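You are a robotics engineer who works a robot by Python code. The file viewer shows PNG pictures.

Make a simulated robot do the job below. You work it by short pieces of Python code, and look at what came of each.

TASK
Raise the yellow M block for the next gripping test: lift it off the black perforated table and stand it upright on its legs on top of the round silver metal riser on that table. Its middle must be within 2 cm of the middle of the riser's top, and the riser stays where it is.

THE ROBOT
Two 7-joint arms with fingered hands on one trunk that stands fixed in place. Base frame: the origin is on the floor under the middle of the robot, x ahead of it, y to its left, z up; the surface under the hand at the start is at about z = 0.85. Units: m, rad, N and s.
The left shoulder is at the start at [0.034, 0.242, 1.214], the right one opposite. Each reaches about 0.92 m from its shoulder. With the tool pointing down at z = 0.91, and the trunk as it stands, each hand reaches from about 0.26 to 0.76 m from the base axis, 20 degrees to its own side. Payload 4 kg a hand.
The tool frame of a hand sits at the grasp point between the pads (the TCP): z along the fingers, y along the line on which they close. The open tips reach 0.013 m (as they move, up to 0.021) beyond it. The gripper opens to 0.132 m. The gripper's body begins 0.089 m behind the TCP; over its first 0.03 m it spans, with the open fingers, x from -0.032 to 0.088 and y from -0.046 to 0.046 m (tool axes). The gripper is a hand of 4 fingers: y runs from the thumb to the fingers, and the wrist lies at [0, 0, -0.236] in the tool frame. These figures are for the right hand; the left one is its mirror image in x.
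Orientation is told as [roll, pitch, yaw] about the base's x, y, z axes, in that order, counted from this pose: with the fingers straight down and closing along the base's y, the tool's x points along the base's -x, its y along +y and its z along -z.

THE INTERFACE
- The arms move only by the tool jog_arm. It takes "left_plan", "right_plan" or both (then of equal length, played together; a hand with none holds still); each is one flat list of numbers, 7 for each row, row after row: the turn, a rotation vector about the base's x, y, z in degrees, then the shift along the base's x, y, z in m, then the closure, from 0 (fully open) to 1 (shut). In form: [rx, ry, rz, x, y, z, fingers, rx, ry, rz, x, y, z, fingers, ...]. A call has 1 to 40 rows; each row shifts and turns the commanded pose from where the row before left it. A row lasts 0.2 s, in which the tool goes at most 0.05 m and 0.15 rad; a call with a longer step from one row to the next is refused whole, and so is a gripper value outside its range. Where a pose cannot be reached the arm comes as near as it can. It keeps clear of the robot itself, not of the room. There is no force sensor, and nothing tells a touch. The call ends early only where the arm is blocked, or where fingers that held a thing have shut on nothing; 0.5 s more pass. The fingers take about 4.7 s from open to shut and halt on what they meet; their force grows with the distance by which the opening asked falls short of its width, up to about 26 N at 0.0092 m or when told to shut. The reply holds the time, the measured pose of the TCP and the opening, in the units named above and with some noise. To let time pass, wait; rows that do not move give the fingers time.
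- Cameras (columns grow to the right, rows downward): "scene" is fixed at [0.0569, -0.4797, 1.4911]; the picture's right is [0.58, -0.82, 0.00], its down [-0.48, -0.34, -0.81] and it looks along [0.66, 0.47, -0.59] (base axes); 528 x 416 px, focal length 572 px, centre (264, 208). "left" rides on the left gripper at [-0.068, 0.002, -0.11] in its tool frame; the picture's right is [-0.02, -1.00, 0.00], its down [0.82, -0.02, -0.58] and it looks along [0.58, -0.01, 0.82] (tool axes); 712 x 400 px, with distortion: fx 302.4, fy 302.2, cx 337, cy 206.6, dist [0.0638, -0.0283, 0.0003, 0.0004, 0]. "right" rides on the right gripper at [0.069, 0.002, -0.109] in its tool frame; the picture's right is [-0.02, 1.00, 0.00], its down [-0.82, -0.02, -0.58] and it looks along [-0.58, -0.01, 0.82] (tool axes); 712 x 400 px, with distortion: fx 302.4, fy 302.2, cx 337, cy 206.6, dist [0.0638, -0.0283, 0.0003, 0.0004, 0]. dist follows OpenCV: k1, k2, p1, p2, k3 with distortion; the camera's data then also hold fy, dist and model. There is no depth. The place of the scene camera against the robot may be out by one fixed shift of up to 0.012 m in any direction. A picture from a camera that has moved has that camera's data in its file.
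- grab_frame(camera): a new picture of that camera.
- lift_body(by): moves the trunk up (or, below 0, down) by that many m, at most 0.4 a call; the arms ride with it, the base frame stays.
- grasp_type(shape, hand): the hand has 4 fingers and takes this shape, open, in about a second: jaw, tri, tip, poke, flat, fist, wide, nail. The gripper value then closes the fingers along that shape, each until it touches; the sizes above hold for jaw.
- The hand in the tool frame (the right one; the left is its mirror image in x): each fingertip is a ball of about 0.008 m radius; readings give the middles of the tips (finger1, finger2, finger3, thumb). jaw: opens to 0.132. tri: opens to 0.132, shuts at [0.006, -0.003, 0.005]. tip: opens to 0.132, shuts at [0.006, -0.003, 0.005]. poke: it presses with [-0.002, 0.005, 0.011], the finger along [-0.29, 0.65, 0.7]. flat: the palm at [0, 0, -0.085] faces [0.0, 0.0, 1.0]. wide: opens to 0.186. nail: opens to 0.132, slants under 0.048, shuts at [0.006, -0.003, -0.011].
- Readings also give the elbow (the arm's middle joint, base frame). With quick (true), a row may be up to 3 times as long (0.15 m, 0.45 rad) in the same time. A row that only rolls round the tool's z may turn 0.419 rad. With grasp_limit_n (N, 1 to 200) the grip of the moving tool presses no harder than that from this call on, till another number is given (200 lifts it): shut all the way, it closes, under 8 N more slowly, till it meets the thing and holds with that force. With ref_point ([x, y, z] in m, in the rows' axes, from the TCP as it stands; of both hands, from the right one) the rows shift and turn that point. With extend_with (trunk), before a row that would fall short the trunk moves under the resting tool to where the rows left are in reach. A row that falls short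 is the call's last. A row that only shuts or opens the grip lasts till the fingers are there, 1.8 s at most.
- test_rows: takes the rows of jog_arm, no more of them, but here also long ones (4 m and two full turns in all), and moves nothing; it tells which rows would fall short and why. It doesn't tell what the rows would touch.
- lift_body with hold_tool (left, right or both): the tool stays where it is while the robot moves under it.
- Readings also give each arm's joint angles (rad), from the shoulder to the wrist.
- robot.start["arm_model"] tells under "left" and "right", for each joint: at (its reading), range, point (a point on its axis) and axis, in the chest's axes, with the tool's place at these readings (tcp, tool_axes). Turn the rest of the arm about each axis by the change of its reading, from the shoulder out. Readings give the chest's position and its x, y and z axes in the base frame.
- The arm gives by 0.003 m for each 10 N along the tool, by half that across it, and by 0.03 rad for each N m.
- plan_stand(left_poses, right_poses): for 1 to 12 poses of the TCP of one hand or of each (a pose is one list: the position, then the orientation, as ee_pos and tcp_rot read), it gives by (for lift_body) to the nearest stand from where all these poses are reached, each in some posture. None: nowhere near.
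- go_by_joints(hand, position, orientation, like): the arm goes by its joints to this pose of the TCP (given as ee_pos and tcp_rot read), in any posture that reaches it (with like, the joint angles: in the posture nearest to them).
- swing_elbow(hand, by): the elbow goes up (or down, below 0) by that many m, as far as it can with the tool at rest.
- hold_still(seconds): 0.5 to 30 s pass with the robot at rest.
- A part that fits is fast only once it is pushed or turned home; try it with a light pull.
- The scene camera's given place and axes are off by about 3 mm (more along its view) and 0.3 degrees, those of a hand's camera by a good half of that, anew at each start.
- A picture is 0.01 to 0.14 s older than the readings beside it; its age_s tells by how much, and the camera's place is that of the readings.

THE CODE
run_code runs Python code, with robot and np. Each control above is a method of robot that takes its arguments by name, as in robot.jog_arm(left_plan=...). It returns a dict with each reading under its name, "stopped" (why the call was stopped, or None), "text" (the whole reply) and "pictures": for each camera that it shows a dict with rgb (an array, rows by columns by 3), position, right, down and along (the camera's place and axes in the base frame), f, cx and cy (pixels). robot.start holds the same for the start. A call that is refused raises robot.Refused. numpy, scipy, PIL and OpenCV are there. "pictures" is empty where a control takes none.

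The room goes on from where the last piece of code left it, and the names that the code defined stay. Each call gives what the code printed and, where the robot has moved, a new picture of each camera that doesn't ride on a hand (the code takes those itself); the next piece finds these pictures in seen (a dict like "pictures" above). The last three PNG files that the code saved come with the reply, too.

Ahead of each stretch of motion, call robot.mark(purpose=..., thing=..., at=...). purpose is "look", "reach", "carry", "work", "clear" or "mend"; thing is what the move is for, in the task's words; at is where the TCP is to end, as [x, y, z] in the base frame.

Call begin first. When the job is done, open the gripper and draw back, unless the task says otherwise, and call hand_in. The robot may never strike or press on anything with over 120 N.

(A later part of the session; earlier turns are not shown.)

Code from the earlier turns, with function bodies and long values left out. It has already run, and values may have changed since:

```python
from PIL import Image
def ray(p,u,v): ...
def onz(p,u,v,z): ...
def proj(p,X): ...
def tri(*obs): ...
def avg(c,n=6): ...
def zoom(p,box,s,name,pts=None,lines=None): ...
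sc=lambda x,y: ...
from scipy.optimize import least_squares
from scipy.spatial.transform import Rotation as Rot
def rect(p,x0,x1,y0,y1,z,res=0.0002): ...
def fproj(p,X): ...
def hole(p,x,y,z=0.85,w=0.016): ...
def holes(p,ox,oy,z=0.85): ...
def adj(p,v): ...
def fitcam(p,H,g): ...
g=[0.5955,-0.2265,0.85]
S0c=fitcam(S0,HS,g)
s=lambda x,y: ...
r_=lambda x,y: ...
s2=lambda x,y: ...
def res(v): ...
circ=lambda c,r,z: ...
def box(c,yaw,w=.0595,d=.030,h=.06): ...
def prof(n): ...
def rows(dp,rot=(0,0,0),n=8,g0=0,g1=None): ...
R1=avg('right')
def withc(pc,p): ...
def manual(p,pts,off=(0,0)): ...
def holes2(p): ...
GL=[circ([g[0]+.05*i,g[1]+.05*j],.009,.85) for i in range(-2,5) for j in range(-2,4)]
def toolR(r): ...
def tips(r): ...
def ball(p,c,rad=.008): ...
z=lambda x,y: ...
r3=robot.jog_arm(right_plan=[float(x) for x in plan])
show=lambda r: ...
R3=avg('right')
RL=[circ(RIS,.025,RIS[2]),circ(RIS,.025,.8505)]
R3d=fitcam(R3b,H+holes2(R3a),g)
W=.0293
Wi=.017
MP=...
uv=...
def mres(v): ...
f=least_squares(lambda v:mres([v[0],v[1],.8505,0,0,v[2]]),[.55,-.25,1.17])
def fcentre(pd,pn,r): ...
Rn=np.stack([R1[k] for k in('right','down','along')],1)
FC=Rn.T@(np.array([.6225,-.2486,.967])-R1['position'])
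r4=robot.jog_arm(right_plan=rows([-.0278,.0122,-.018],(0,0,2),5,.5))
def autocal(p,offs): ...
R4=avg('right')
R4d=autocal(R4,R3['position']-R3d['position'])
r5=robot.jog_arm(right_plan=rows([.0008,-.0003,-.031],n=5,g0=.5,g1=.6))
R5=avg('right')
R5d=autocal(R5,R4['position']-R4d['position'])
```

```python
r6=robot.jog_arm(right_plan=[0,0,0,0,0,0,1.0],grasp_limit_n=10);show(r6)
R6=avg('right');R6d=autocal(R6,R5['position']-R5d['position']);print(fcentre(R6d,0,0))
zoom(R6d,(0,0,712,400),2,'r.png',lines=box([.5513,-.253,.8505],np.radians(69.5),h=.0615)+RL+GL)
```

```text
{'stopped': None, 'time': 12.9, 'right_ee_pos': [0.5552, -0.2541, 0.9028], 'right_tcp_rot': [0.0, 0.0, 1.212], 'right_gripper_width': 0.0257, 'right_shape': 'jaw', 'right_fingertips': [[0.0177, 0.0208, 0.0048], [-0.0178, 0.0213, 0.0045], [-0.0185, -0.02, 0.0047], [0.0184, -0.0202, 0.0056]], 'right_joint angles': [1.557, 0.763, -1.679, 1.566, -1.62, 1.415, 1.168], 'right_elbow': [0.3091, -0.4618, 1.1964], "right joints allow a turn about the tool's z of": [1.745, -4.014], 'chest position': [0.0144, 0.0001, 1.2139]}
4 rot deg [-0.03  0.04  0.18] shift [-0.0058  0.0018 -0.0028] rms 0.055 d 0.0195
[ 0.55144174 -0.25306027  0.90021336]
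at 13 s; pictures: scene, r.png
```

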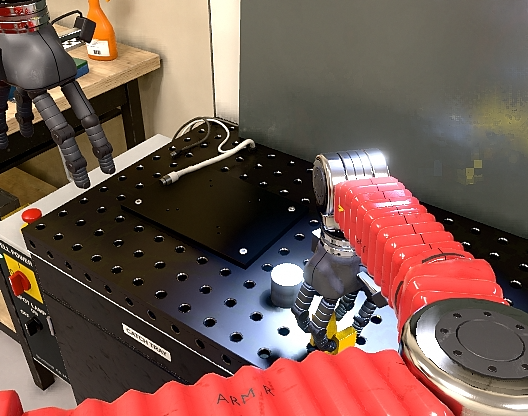

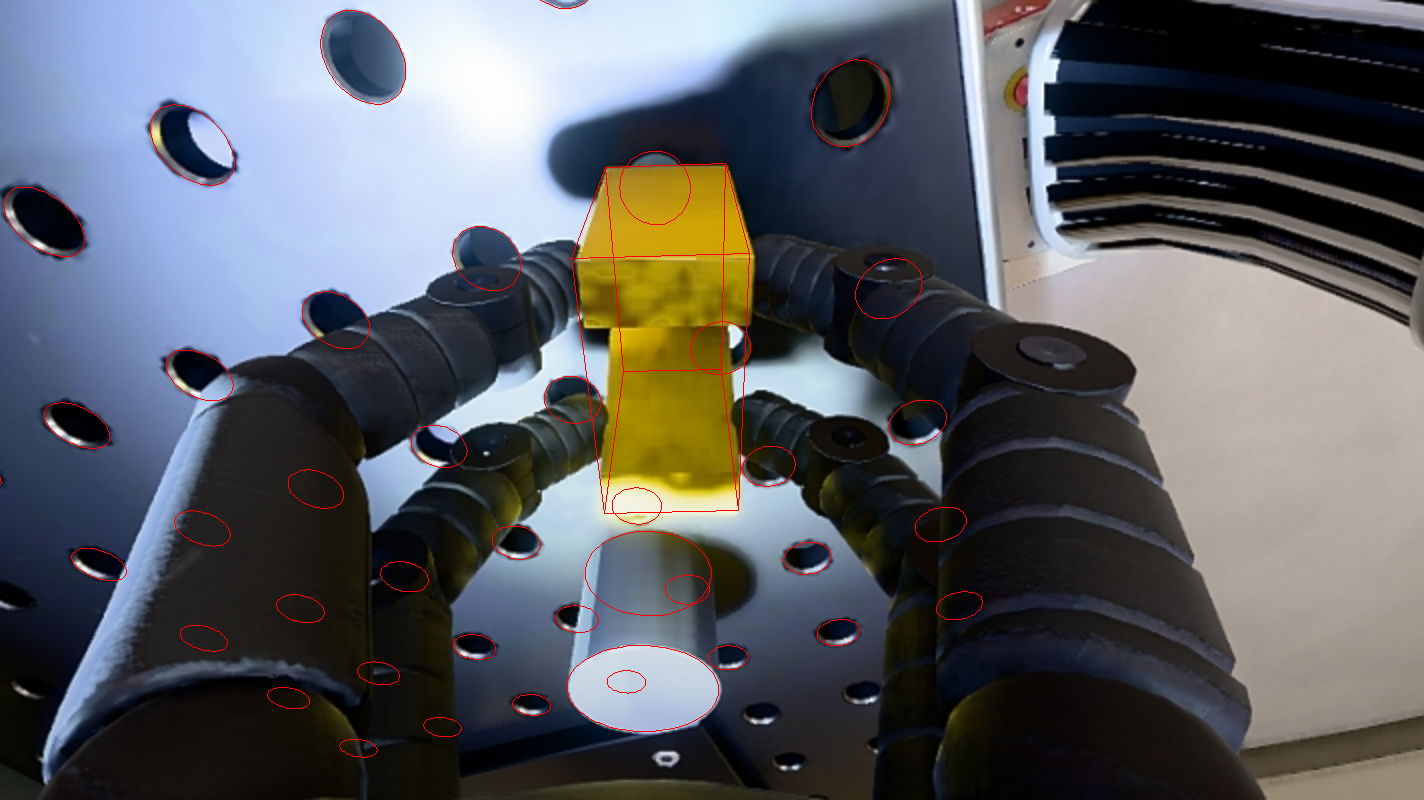

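```python
robot.mark(purpose='carry',thing='yellow M block',at=[.611,-.1415,.950])
n=14
zz=np.r_[prof(7)*.07,.07,.07,.07,.07-.007*prof(4)[1:]]
ll=np.r_[0,0,0,prof(11)]
plan=[]
for i in range(n):
    d=ll[i+1]-ll[i];plan+=[0,0,0,.0554*d,.1122*d,zz[i+1]-zz[i],1]
r7=robot.jog_arm(right_plan=[float(x) for x in plan]);show(r7)
R7=avg('right');S7=avg('scene');R7d=autocal(R7,R5['position']-R5d['position']);print(fcentre(R7d,0,0))
def camR(p): return np.stack([p[k] for k in('right','down','along')],1)
def carry(X,pa,pb): return (np.array(X)-pa['position'])@camR(pa)@camR(pb).T+pb['position']
B6=box([.5511,-.2529,.8505],np.radians(69.5),h=.0615)
zoom(R7d,(0,0,712,400),2,'r.png',lines=[carry(x,R6d,R7d) for x in B6]+RL+GL)
zoom(withc(S0c,S7),(220,180,360,320),7,'s.png',lines=[carry(x,R6d,R7d) for x in B6]+RL)
print(carry([.5511,-.2529,.8505],R6d,R7d))
```

```text
{'stopped': None, 'time': 16.0, 'right_ee_pos': [0.612, -0.1401, 0.9649], 'right_tcp_rot': [0.0, 0.0, 1.212], 'right_gripper_width': 0.0256, 'right_shape': 'jaw', 'right_fingertips': [[0.0177, 0.0208, 0.0048], [-0.0178, 0.0213, 0.0045], [-0.0185, -0.02, 0.0047], [0.0184, -0.0202, 0.0056]], 'right_joint angles': [1.628, 0.426, -1.613, 1.258, -1.553, 1.536, 1.19], 'right_elbow': [0.368, -0.3653, 1.2158], "right joints allow a turn about the tool's z of": [1.745, -4.189], 'chest position': [0.0145, 0.0002, 1.214]}
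6 rot deg [-0.02  0.07  0.12] shift [-0.0052  0.0019 -0.0017] rms 0.051 d 0.0188
[ 0.60765242 -0.14039825  0.96329912]
[ 0.60722341 -0.14029537  0.91359519]
at 16 s; pictures: scene, r.png, s.png
```

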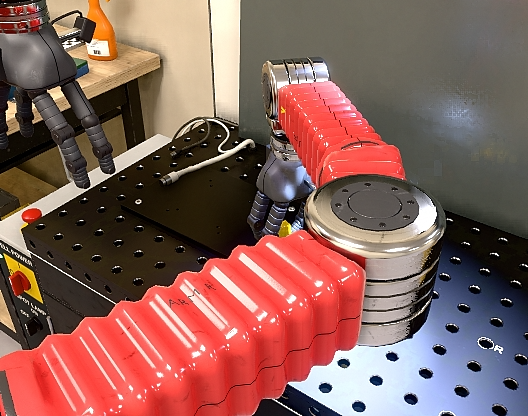

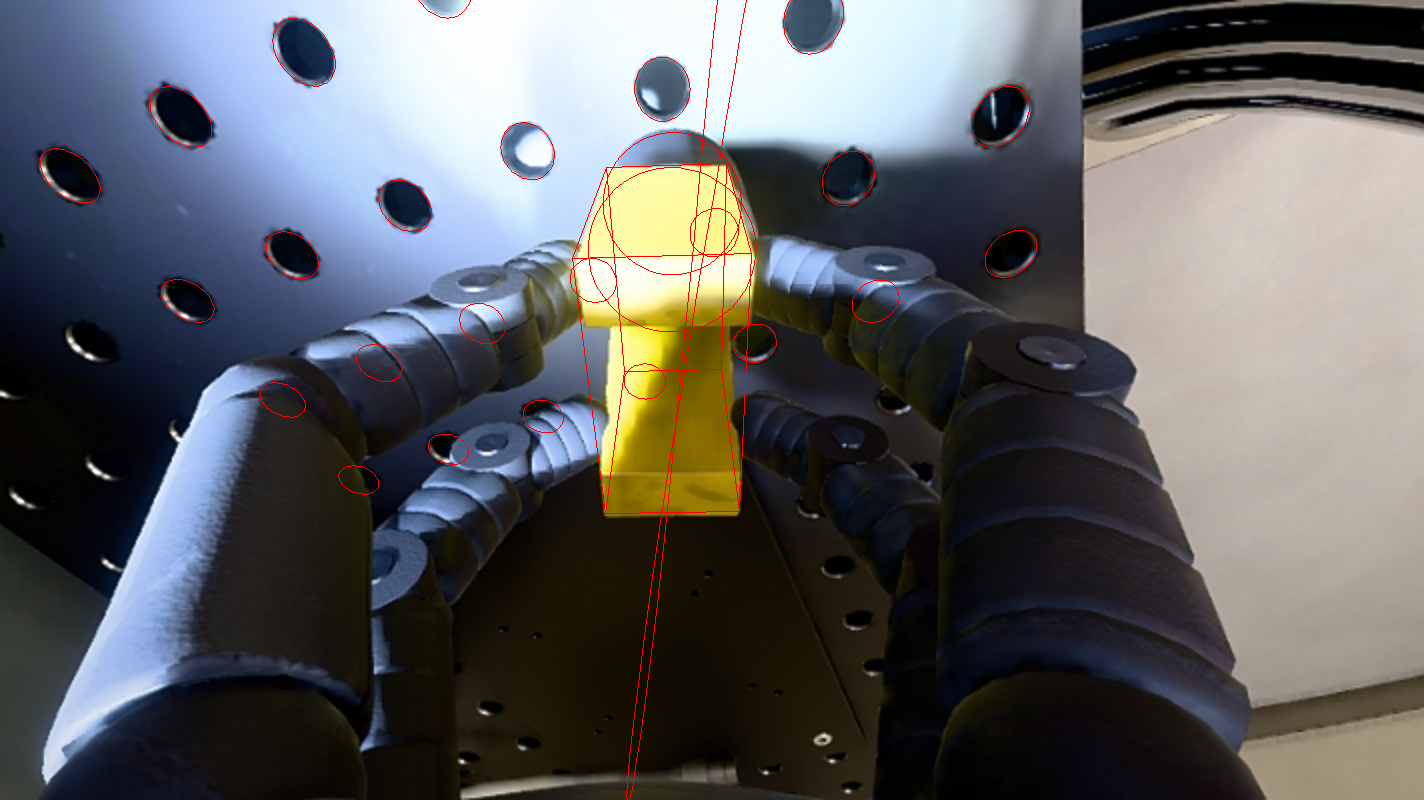

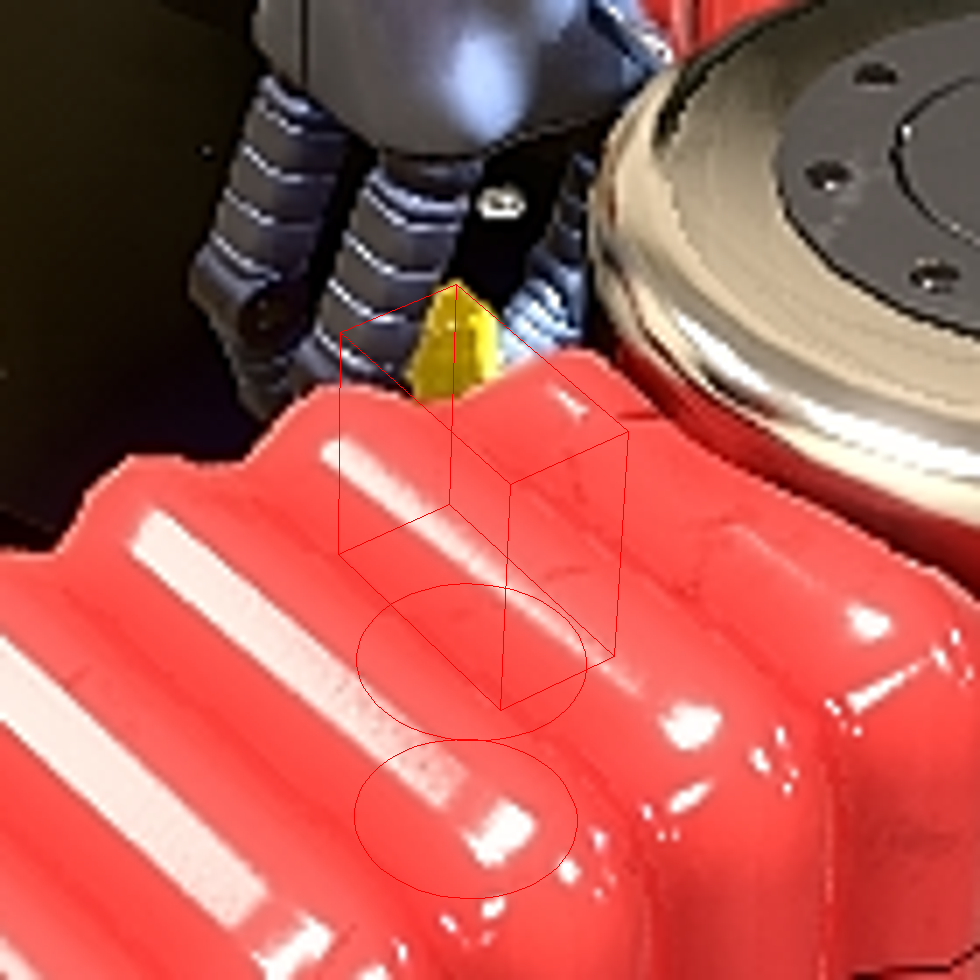

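```python
GL=[circ([g[0]+.05*i,g[1]+.05*j],.009,.85) for i in range(-2,5) for j in range(-1,4)]
r8=robot.jog_arm(right_plan=rows([-.001,-.0009,-.016],n=6,g0=1));show(r8)
R8=avg('right');R8d=autocal(R8,R7['position']-R7d['position']);print(fcentre(R8d,0,0))
print(carry([.5511,-.2529,.8505],R6d,R8d),R8['position']-R7['position'])
zoom(R8d,(0,0,712,400),2,'r.png',lines=[carry(x,R6d,R8d) for x in B6]+RL+GL)
Image.fromarray(np.hstack([R7['rgb'][50:270,270:400],R8['rgb'][50:270,270:400]])).resize((1300,1100),Image.BICUBIC).save('c.png')
```

```text
{'stopped': None, 'time': 17.4, 'right_ee_pos': [0.6102, -0.142, 0.9524], 'right_tcp_rot': [-0.002, 0.0, 1.212], 'right_gripper_width': 0.0256, 'right_shape': 'jaw', 'right_fingertips': [[0.0177, 0.0208, 0.0048], [-0.0178, 0.0213, 0.0045], [-0.0185, -0.02, 0.0047], [0.0184, -0.0202, 0.0056]], 'right_joint angles': [1.609, 0.431, -1.62, 1.265, -1.569, 1.513, 1.196], 'right_elbow': [0.3643, -0.363, 1.2099], "right joints allow a turn about the tool's z of": [1.745, -4.189], 'chest position': [0.0142, 0.0003, 1.214]}
5 rot deg [-0.02  0.01  0.18] shift [-0.0053  0.0008 -0.0009] rms 0.09 d 0.0189
[ 0.60624889 -0.14184092  0.94975857]
[ 0.6059509  -0.14169742  0.90004897] [-0.0017 -0.0004 -0.0144]
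at 17 s; pictures: scene, r.png, c.png
```

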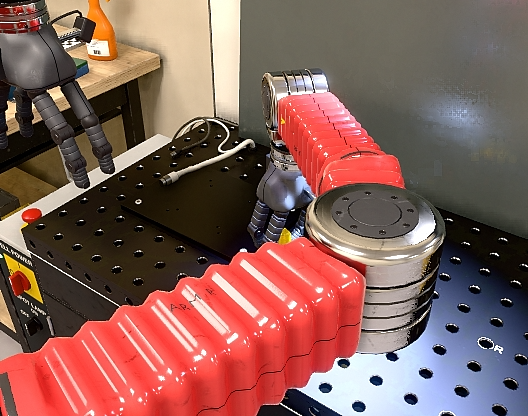

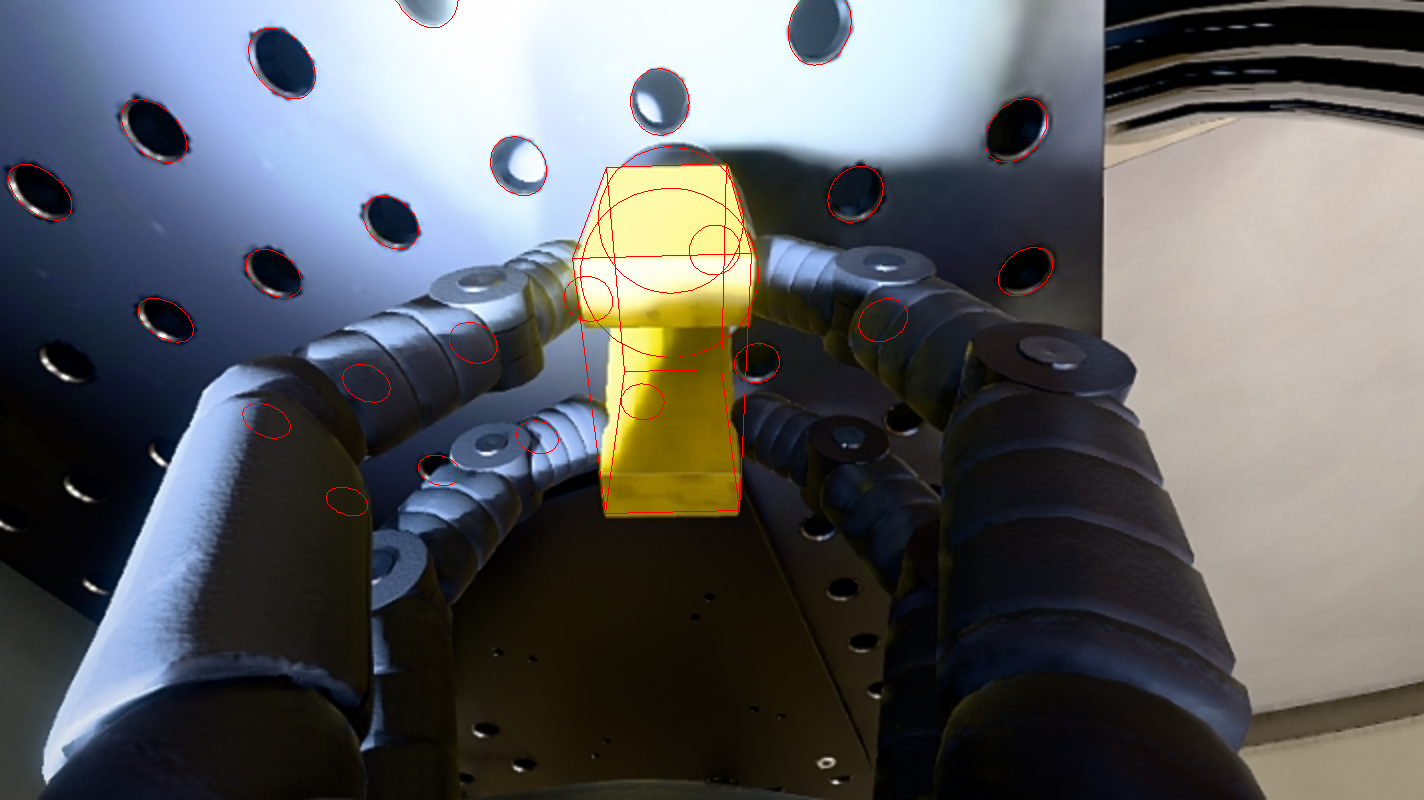

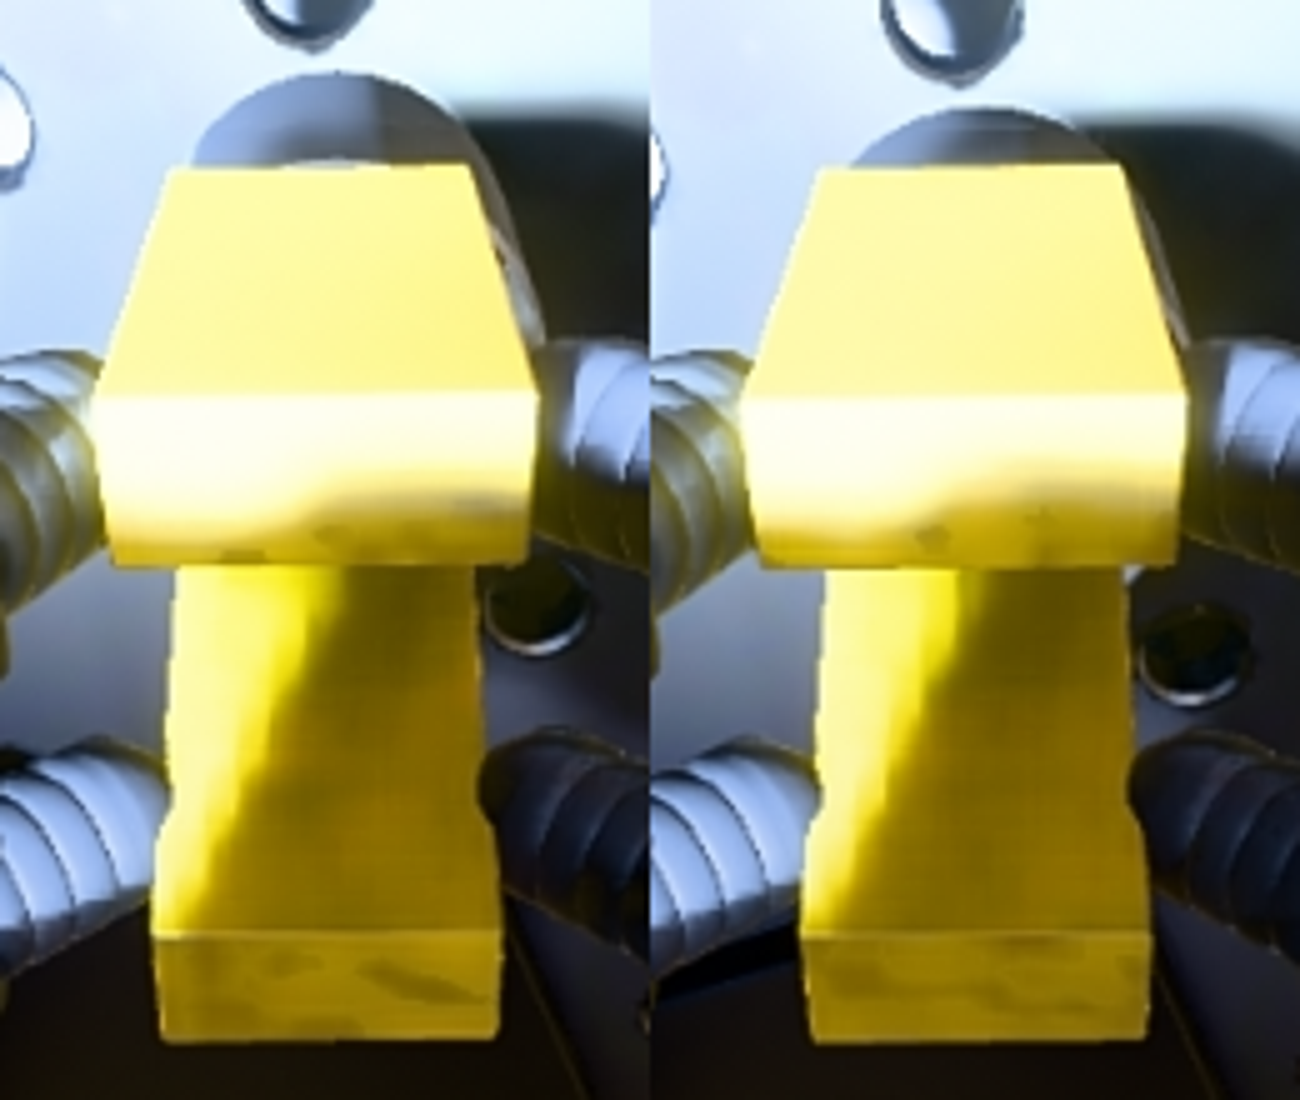

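```python
robot.mark(purpose='clear',thing='yellow M block',at=[.56,-.27,1.05])
plan=[]
for c in [.80,.76,.72,.67,.62,.57,.52]: plan+=[0,0,0,0,0,0,c]
r9=robot.jog_arm(right_plan=plan);show(r9)
R9=avg('right');R9d=autocal(R9,R7['position']-R7d['position']);print(fcentre(R9d,0,0))
B8=[carry(x,R6d,R8d) for x in B6]
zoom(R9d,(0,0,712,400),2,'r.png',lines=B8+RL+GL)
```

```text
{'stopped': None, 'time': 20.4, 'right_ee_pos': [0.6099, -0.141, 0.9498], 'right_tcp_rot': [0.0, 0.0, 1.212], 'right_gripper_width': 0.0629, 'right_shape': 'jaw', 'right_fingertips': [[0.0179, 0.0394, 0.0049], [-0.0183, 0.0386, 0.0048], [-0.0179, -0.0386, 0.0047], [0.018, -0.0394, 0.0047]], 'right_joint angles': [1.607, 0.433, -1.62, 1.269, -1.569, 1.511, 1.196], 'right_elbow': [0.3676, -0.3613, 1.2079], "right joints allow a turn about the tool's z of": [1.745, -4.189], 'chest position': [0.0144, 0.0002, 1.214]}
3 rot deg [0.13 0.05 0.11] shift [-0.007   0.001  -0.0022] rms 0.0 d 0.0189
[ 0.60548096 -0.14189321  0.94845057]
at 20 s; pictures: scene, r.png
```

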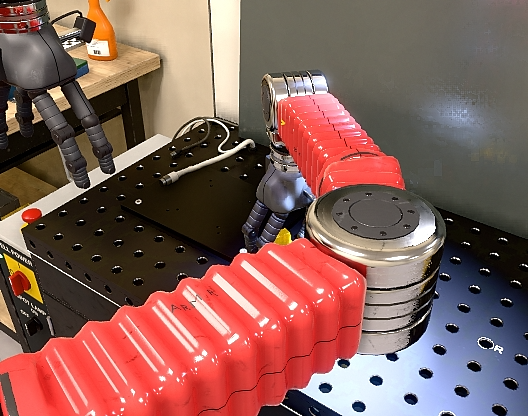

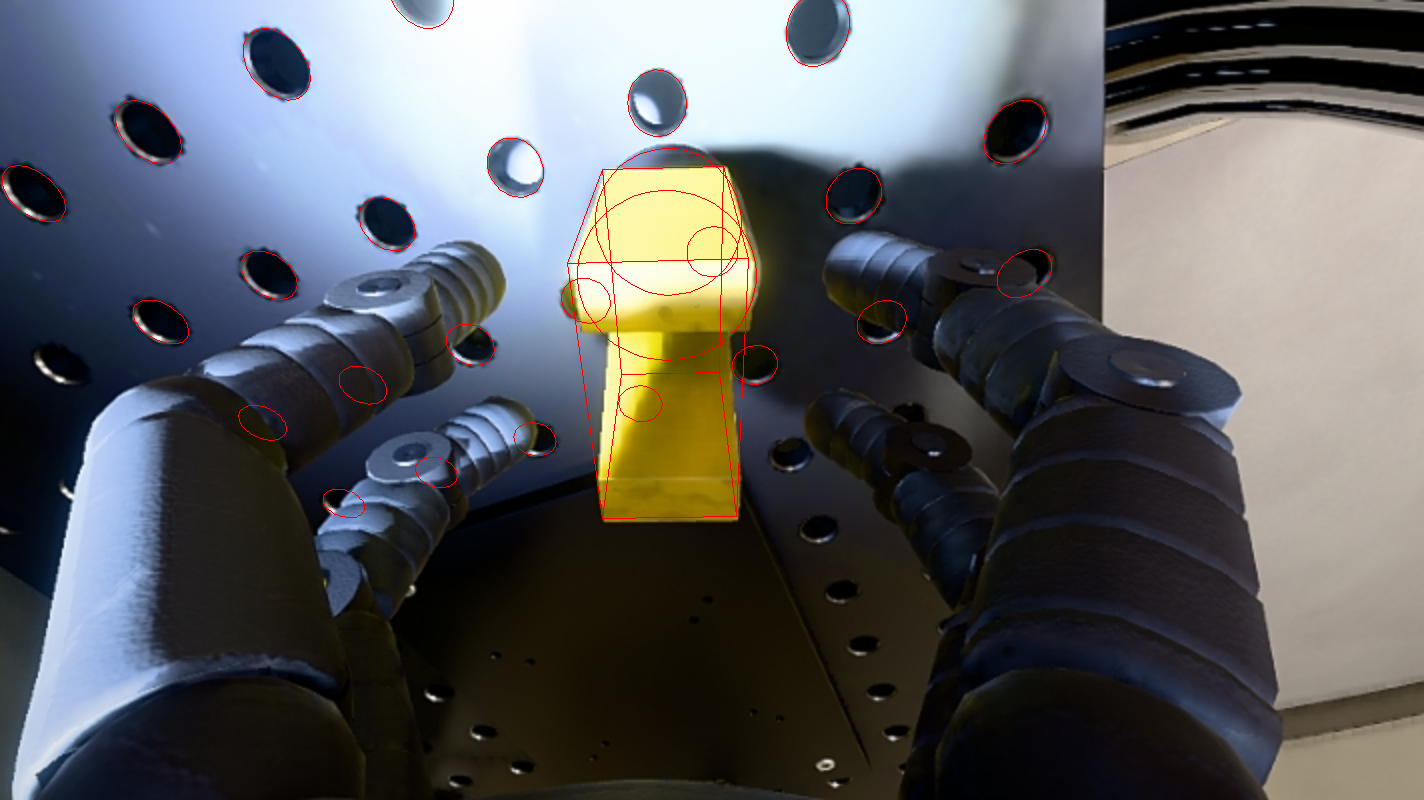

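```python
robot.mark(purpose='clear',thing='yellow M block',at=[.54,-.29,1.06])
n=13
zz=np.r_[prof(9),1,1,1,1]*.11
ll=np.r_[0,0,0,0,prof(9)]
plan=[]
for i in range(n):
    d=ll[i+1]-ll[i];plan+=[0,0,0,-.07*d,-.15*d,zz[i+1]-zz[i],.52*(1-(i+1)/n)]
r10=robot.jog_arm(right_plan=[float(x) for x in plan]);show(r10)
R10=avg('right');S10=avg('scene');R10d=autocal(R10,R7['position']-R7d['position'])
zoom(R10d,(270,170,410,290),8,'r.png',lines=B8+RL)
zoom(withc(S0c,S10),(230,200,350,320),8,'s.png',lines=B8+RL)
```

```text
{'stopped': None, 'time': 23.5, 'right_ee_pos': [0.5401, -0.2914, 1.0604], 'right_tcp_rot': [-0.002, 0.0, 1.212], 'right_gripper_width': 0.1198, 'right_shape': 'jaw', 'right_fingertips': [[0.0185, 0.071, 0.0043], [-0.0182, 0.0702, 0.0062], [-0.0179, -0.0704, 0.0068], [0.0183, -0.0699, 0.0051]], 'right_joint angles': [1.778, 0.866, -1.557, 1.616, -1.464, 1.696, 1.117], 'right_elbow': [0.2858, -0.4919, 1.2511], "right joints allow a turn about the tool's z of": [1.92, -4.014], 'chest position': [0.0143, 0.0001, 1.2135]}
27 rot deg [-0.05  0.08  0.07] shift [-0.0058  0.0025 -0.002 ] rms 0.134 d 0.0186
at 24 s; pictures: scene, r.png, s.png
```

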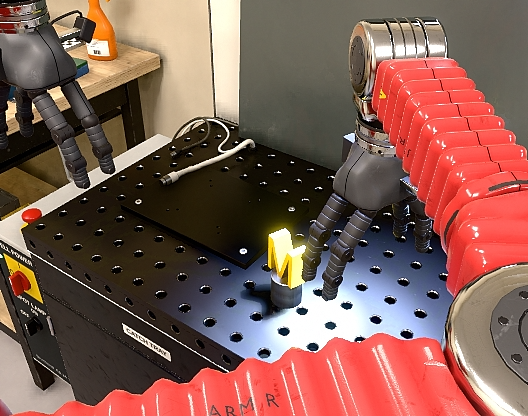

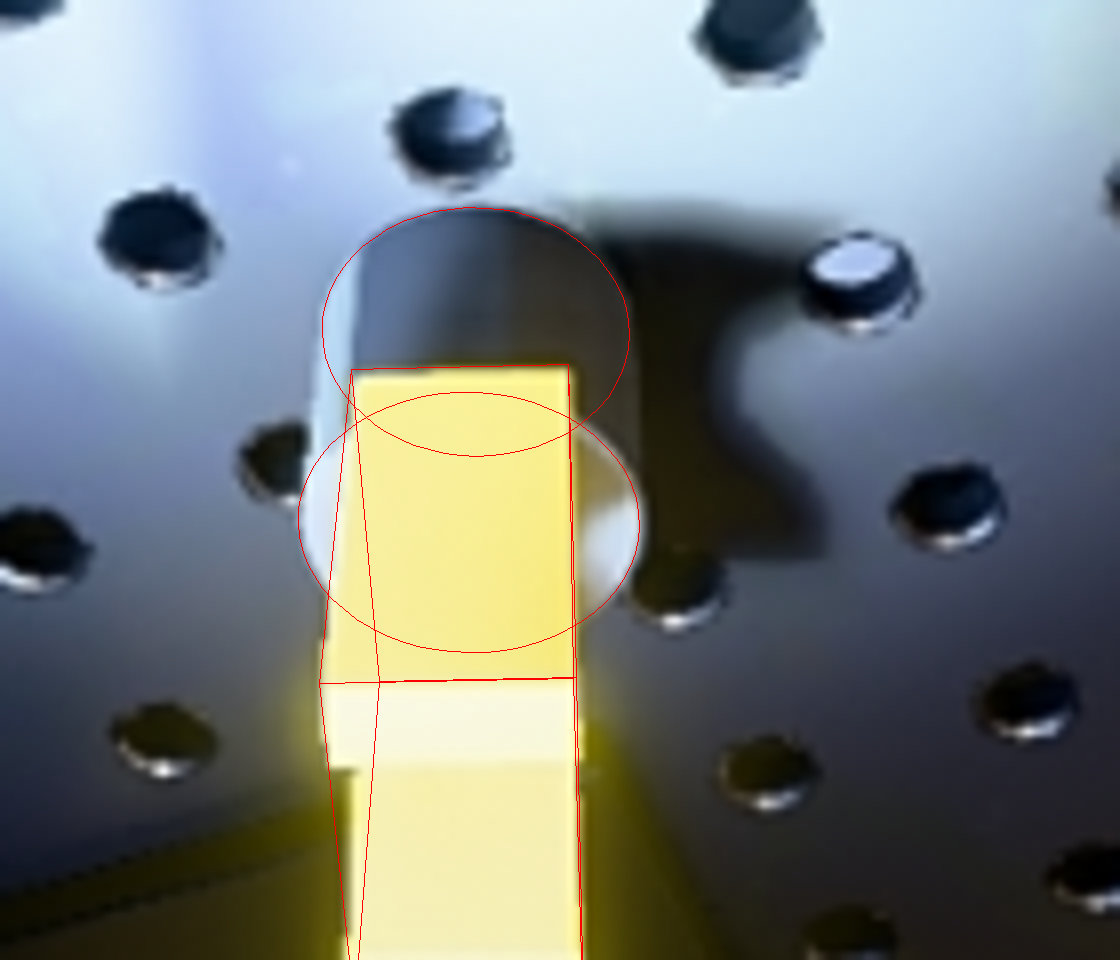

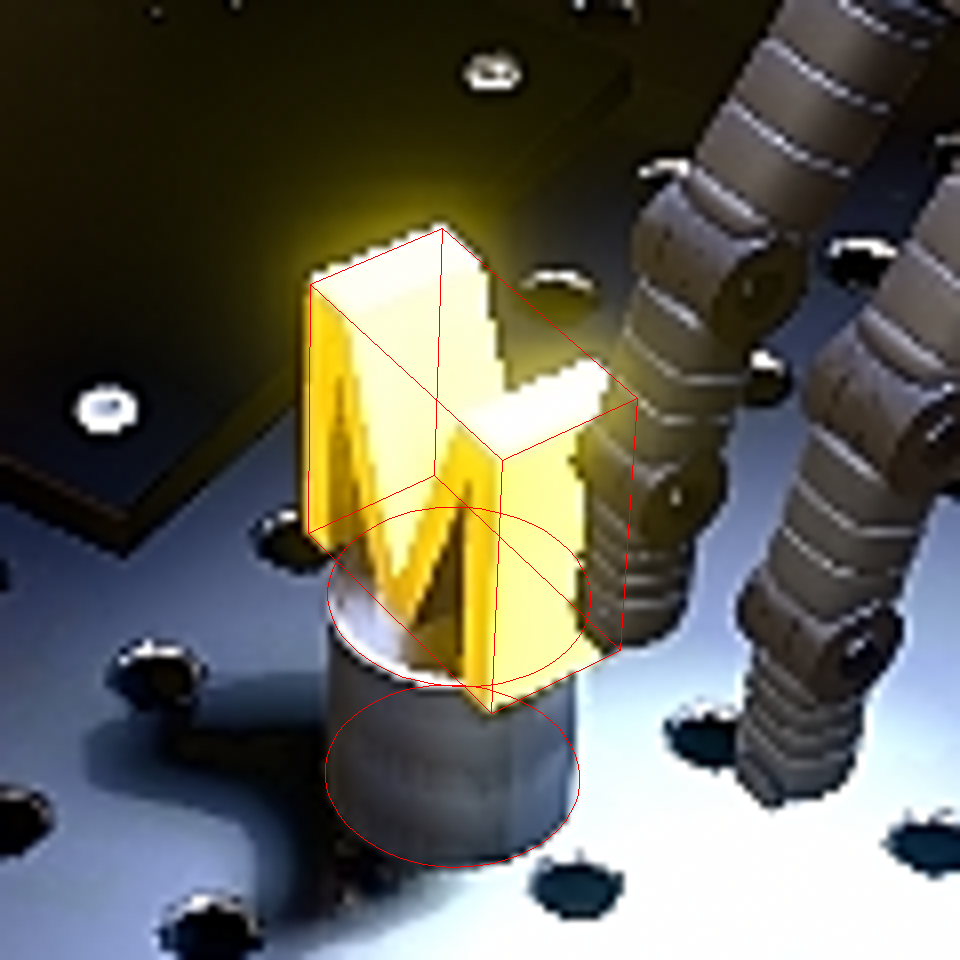

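Request:
hand_in()

```text
Handed in.
```

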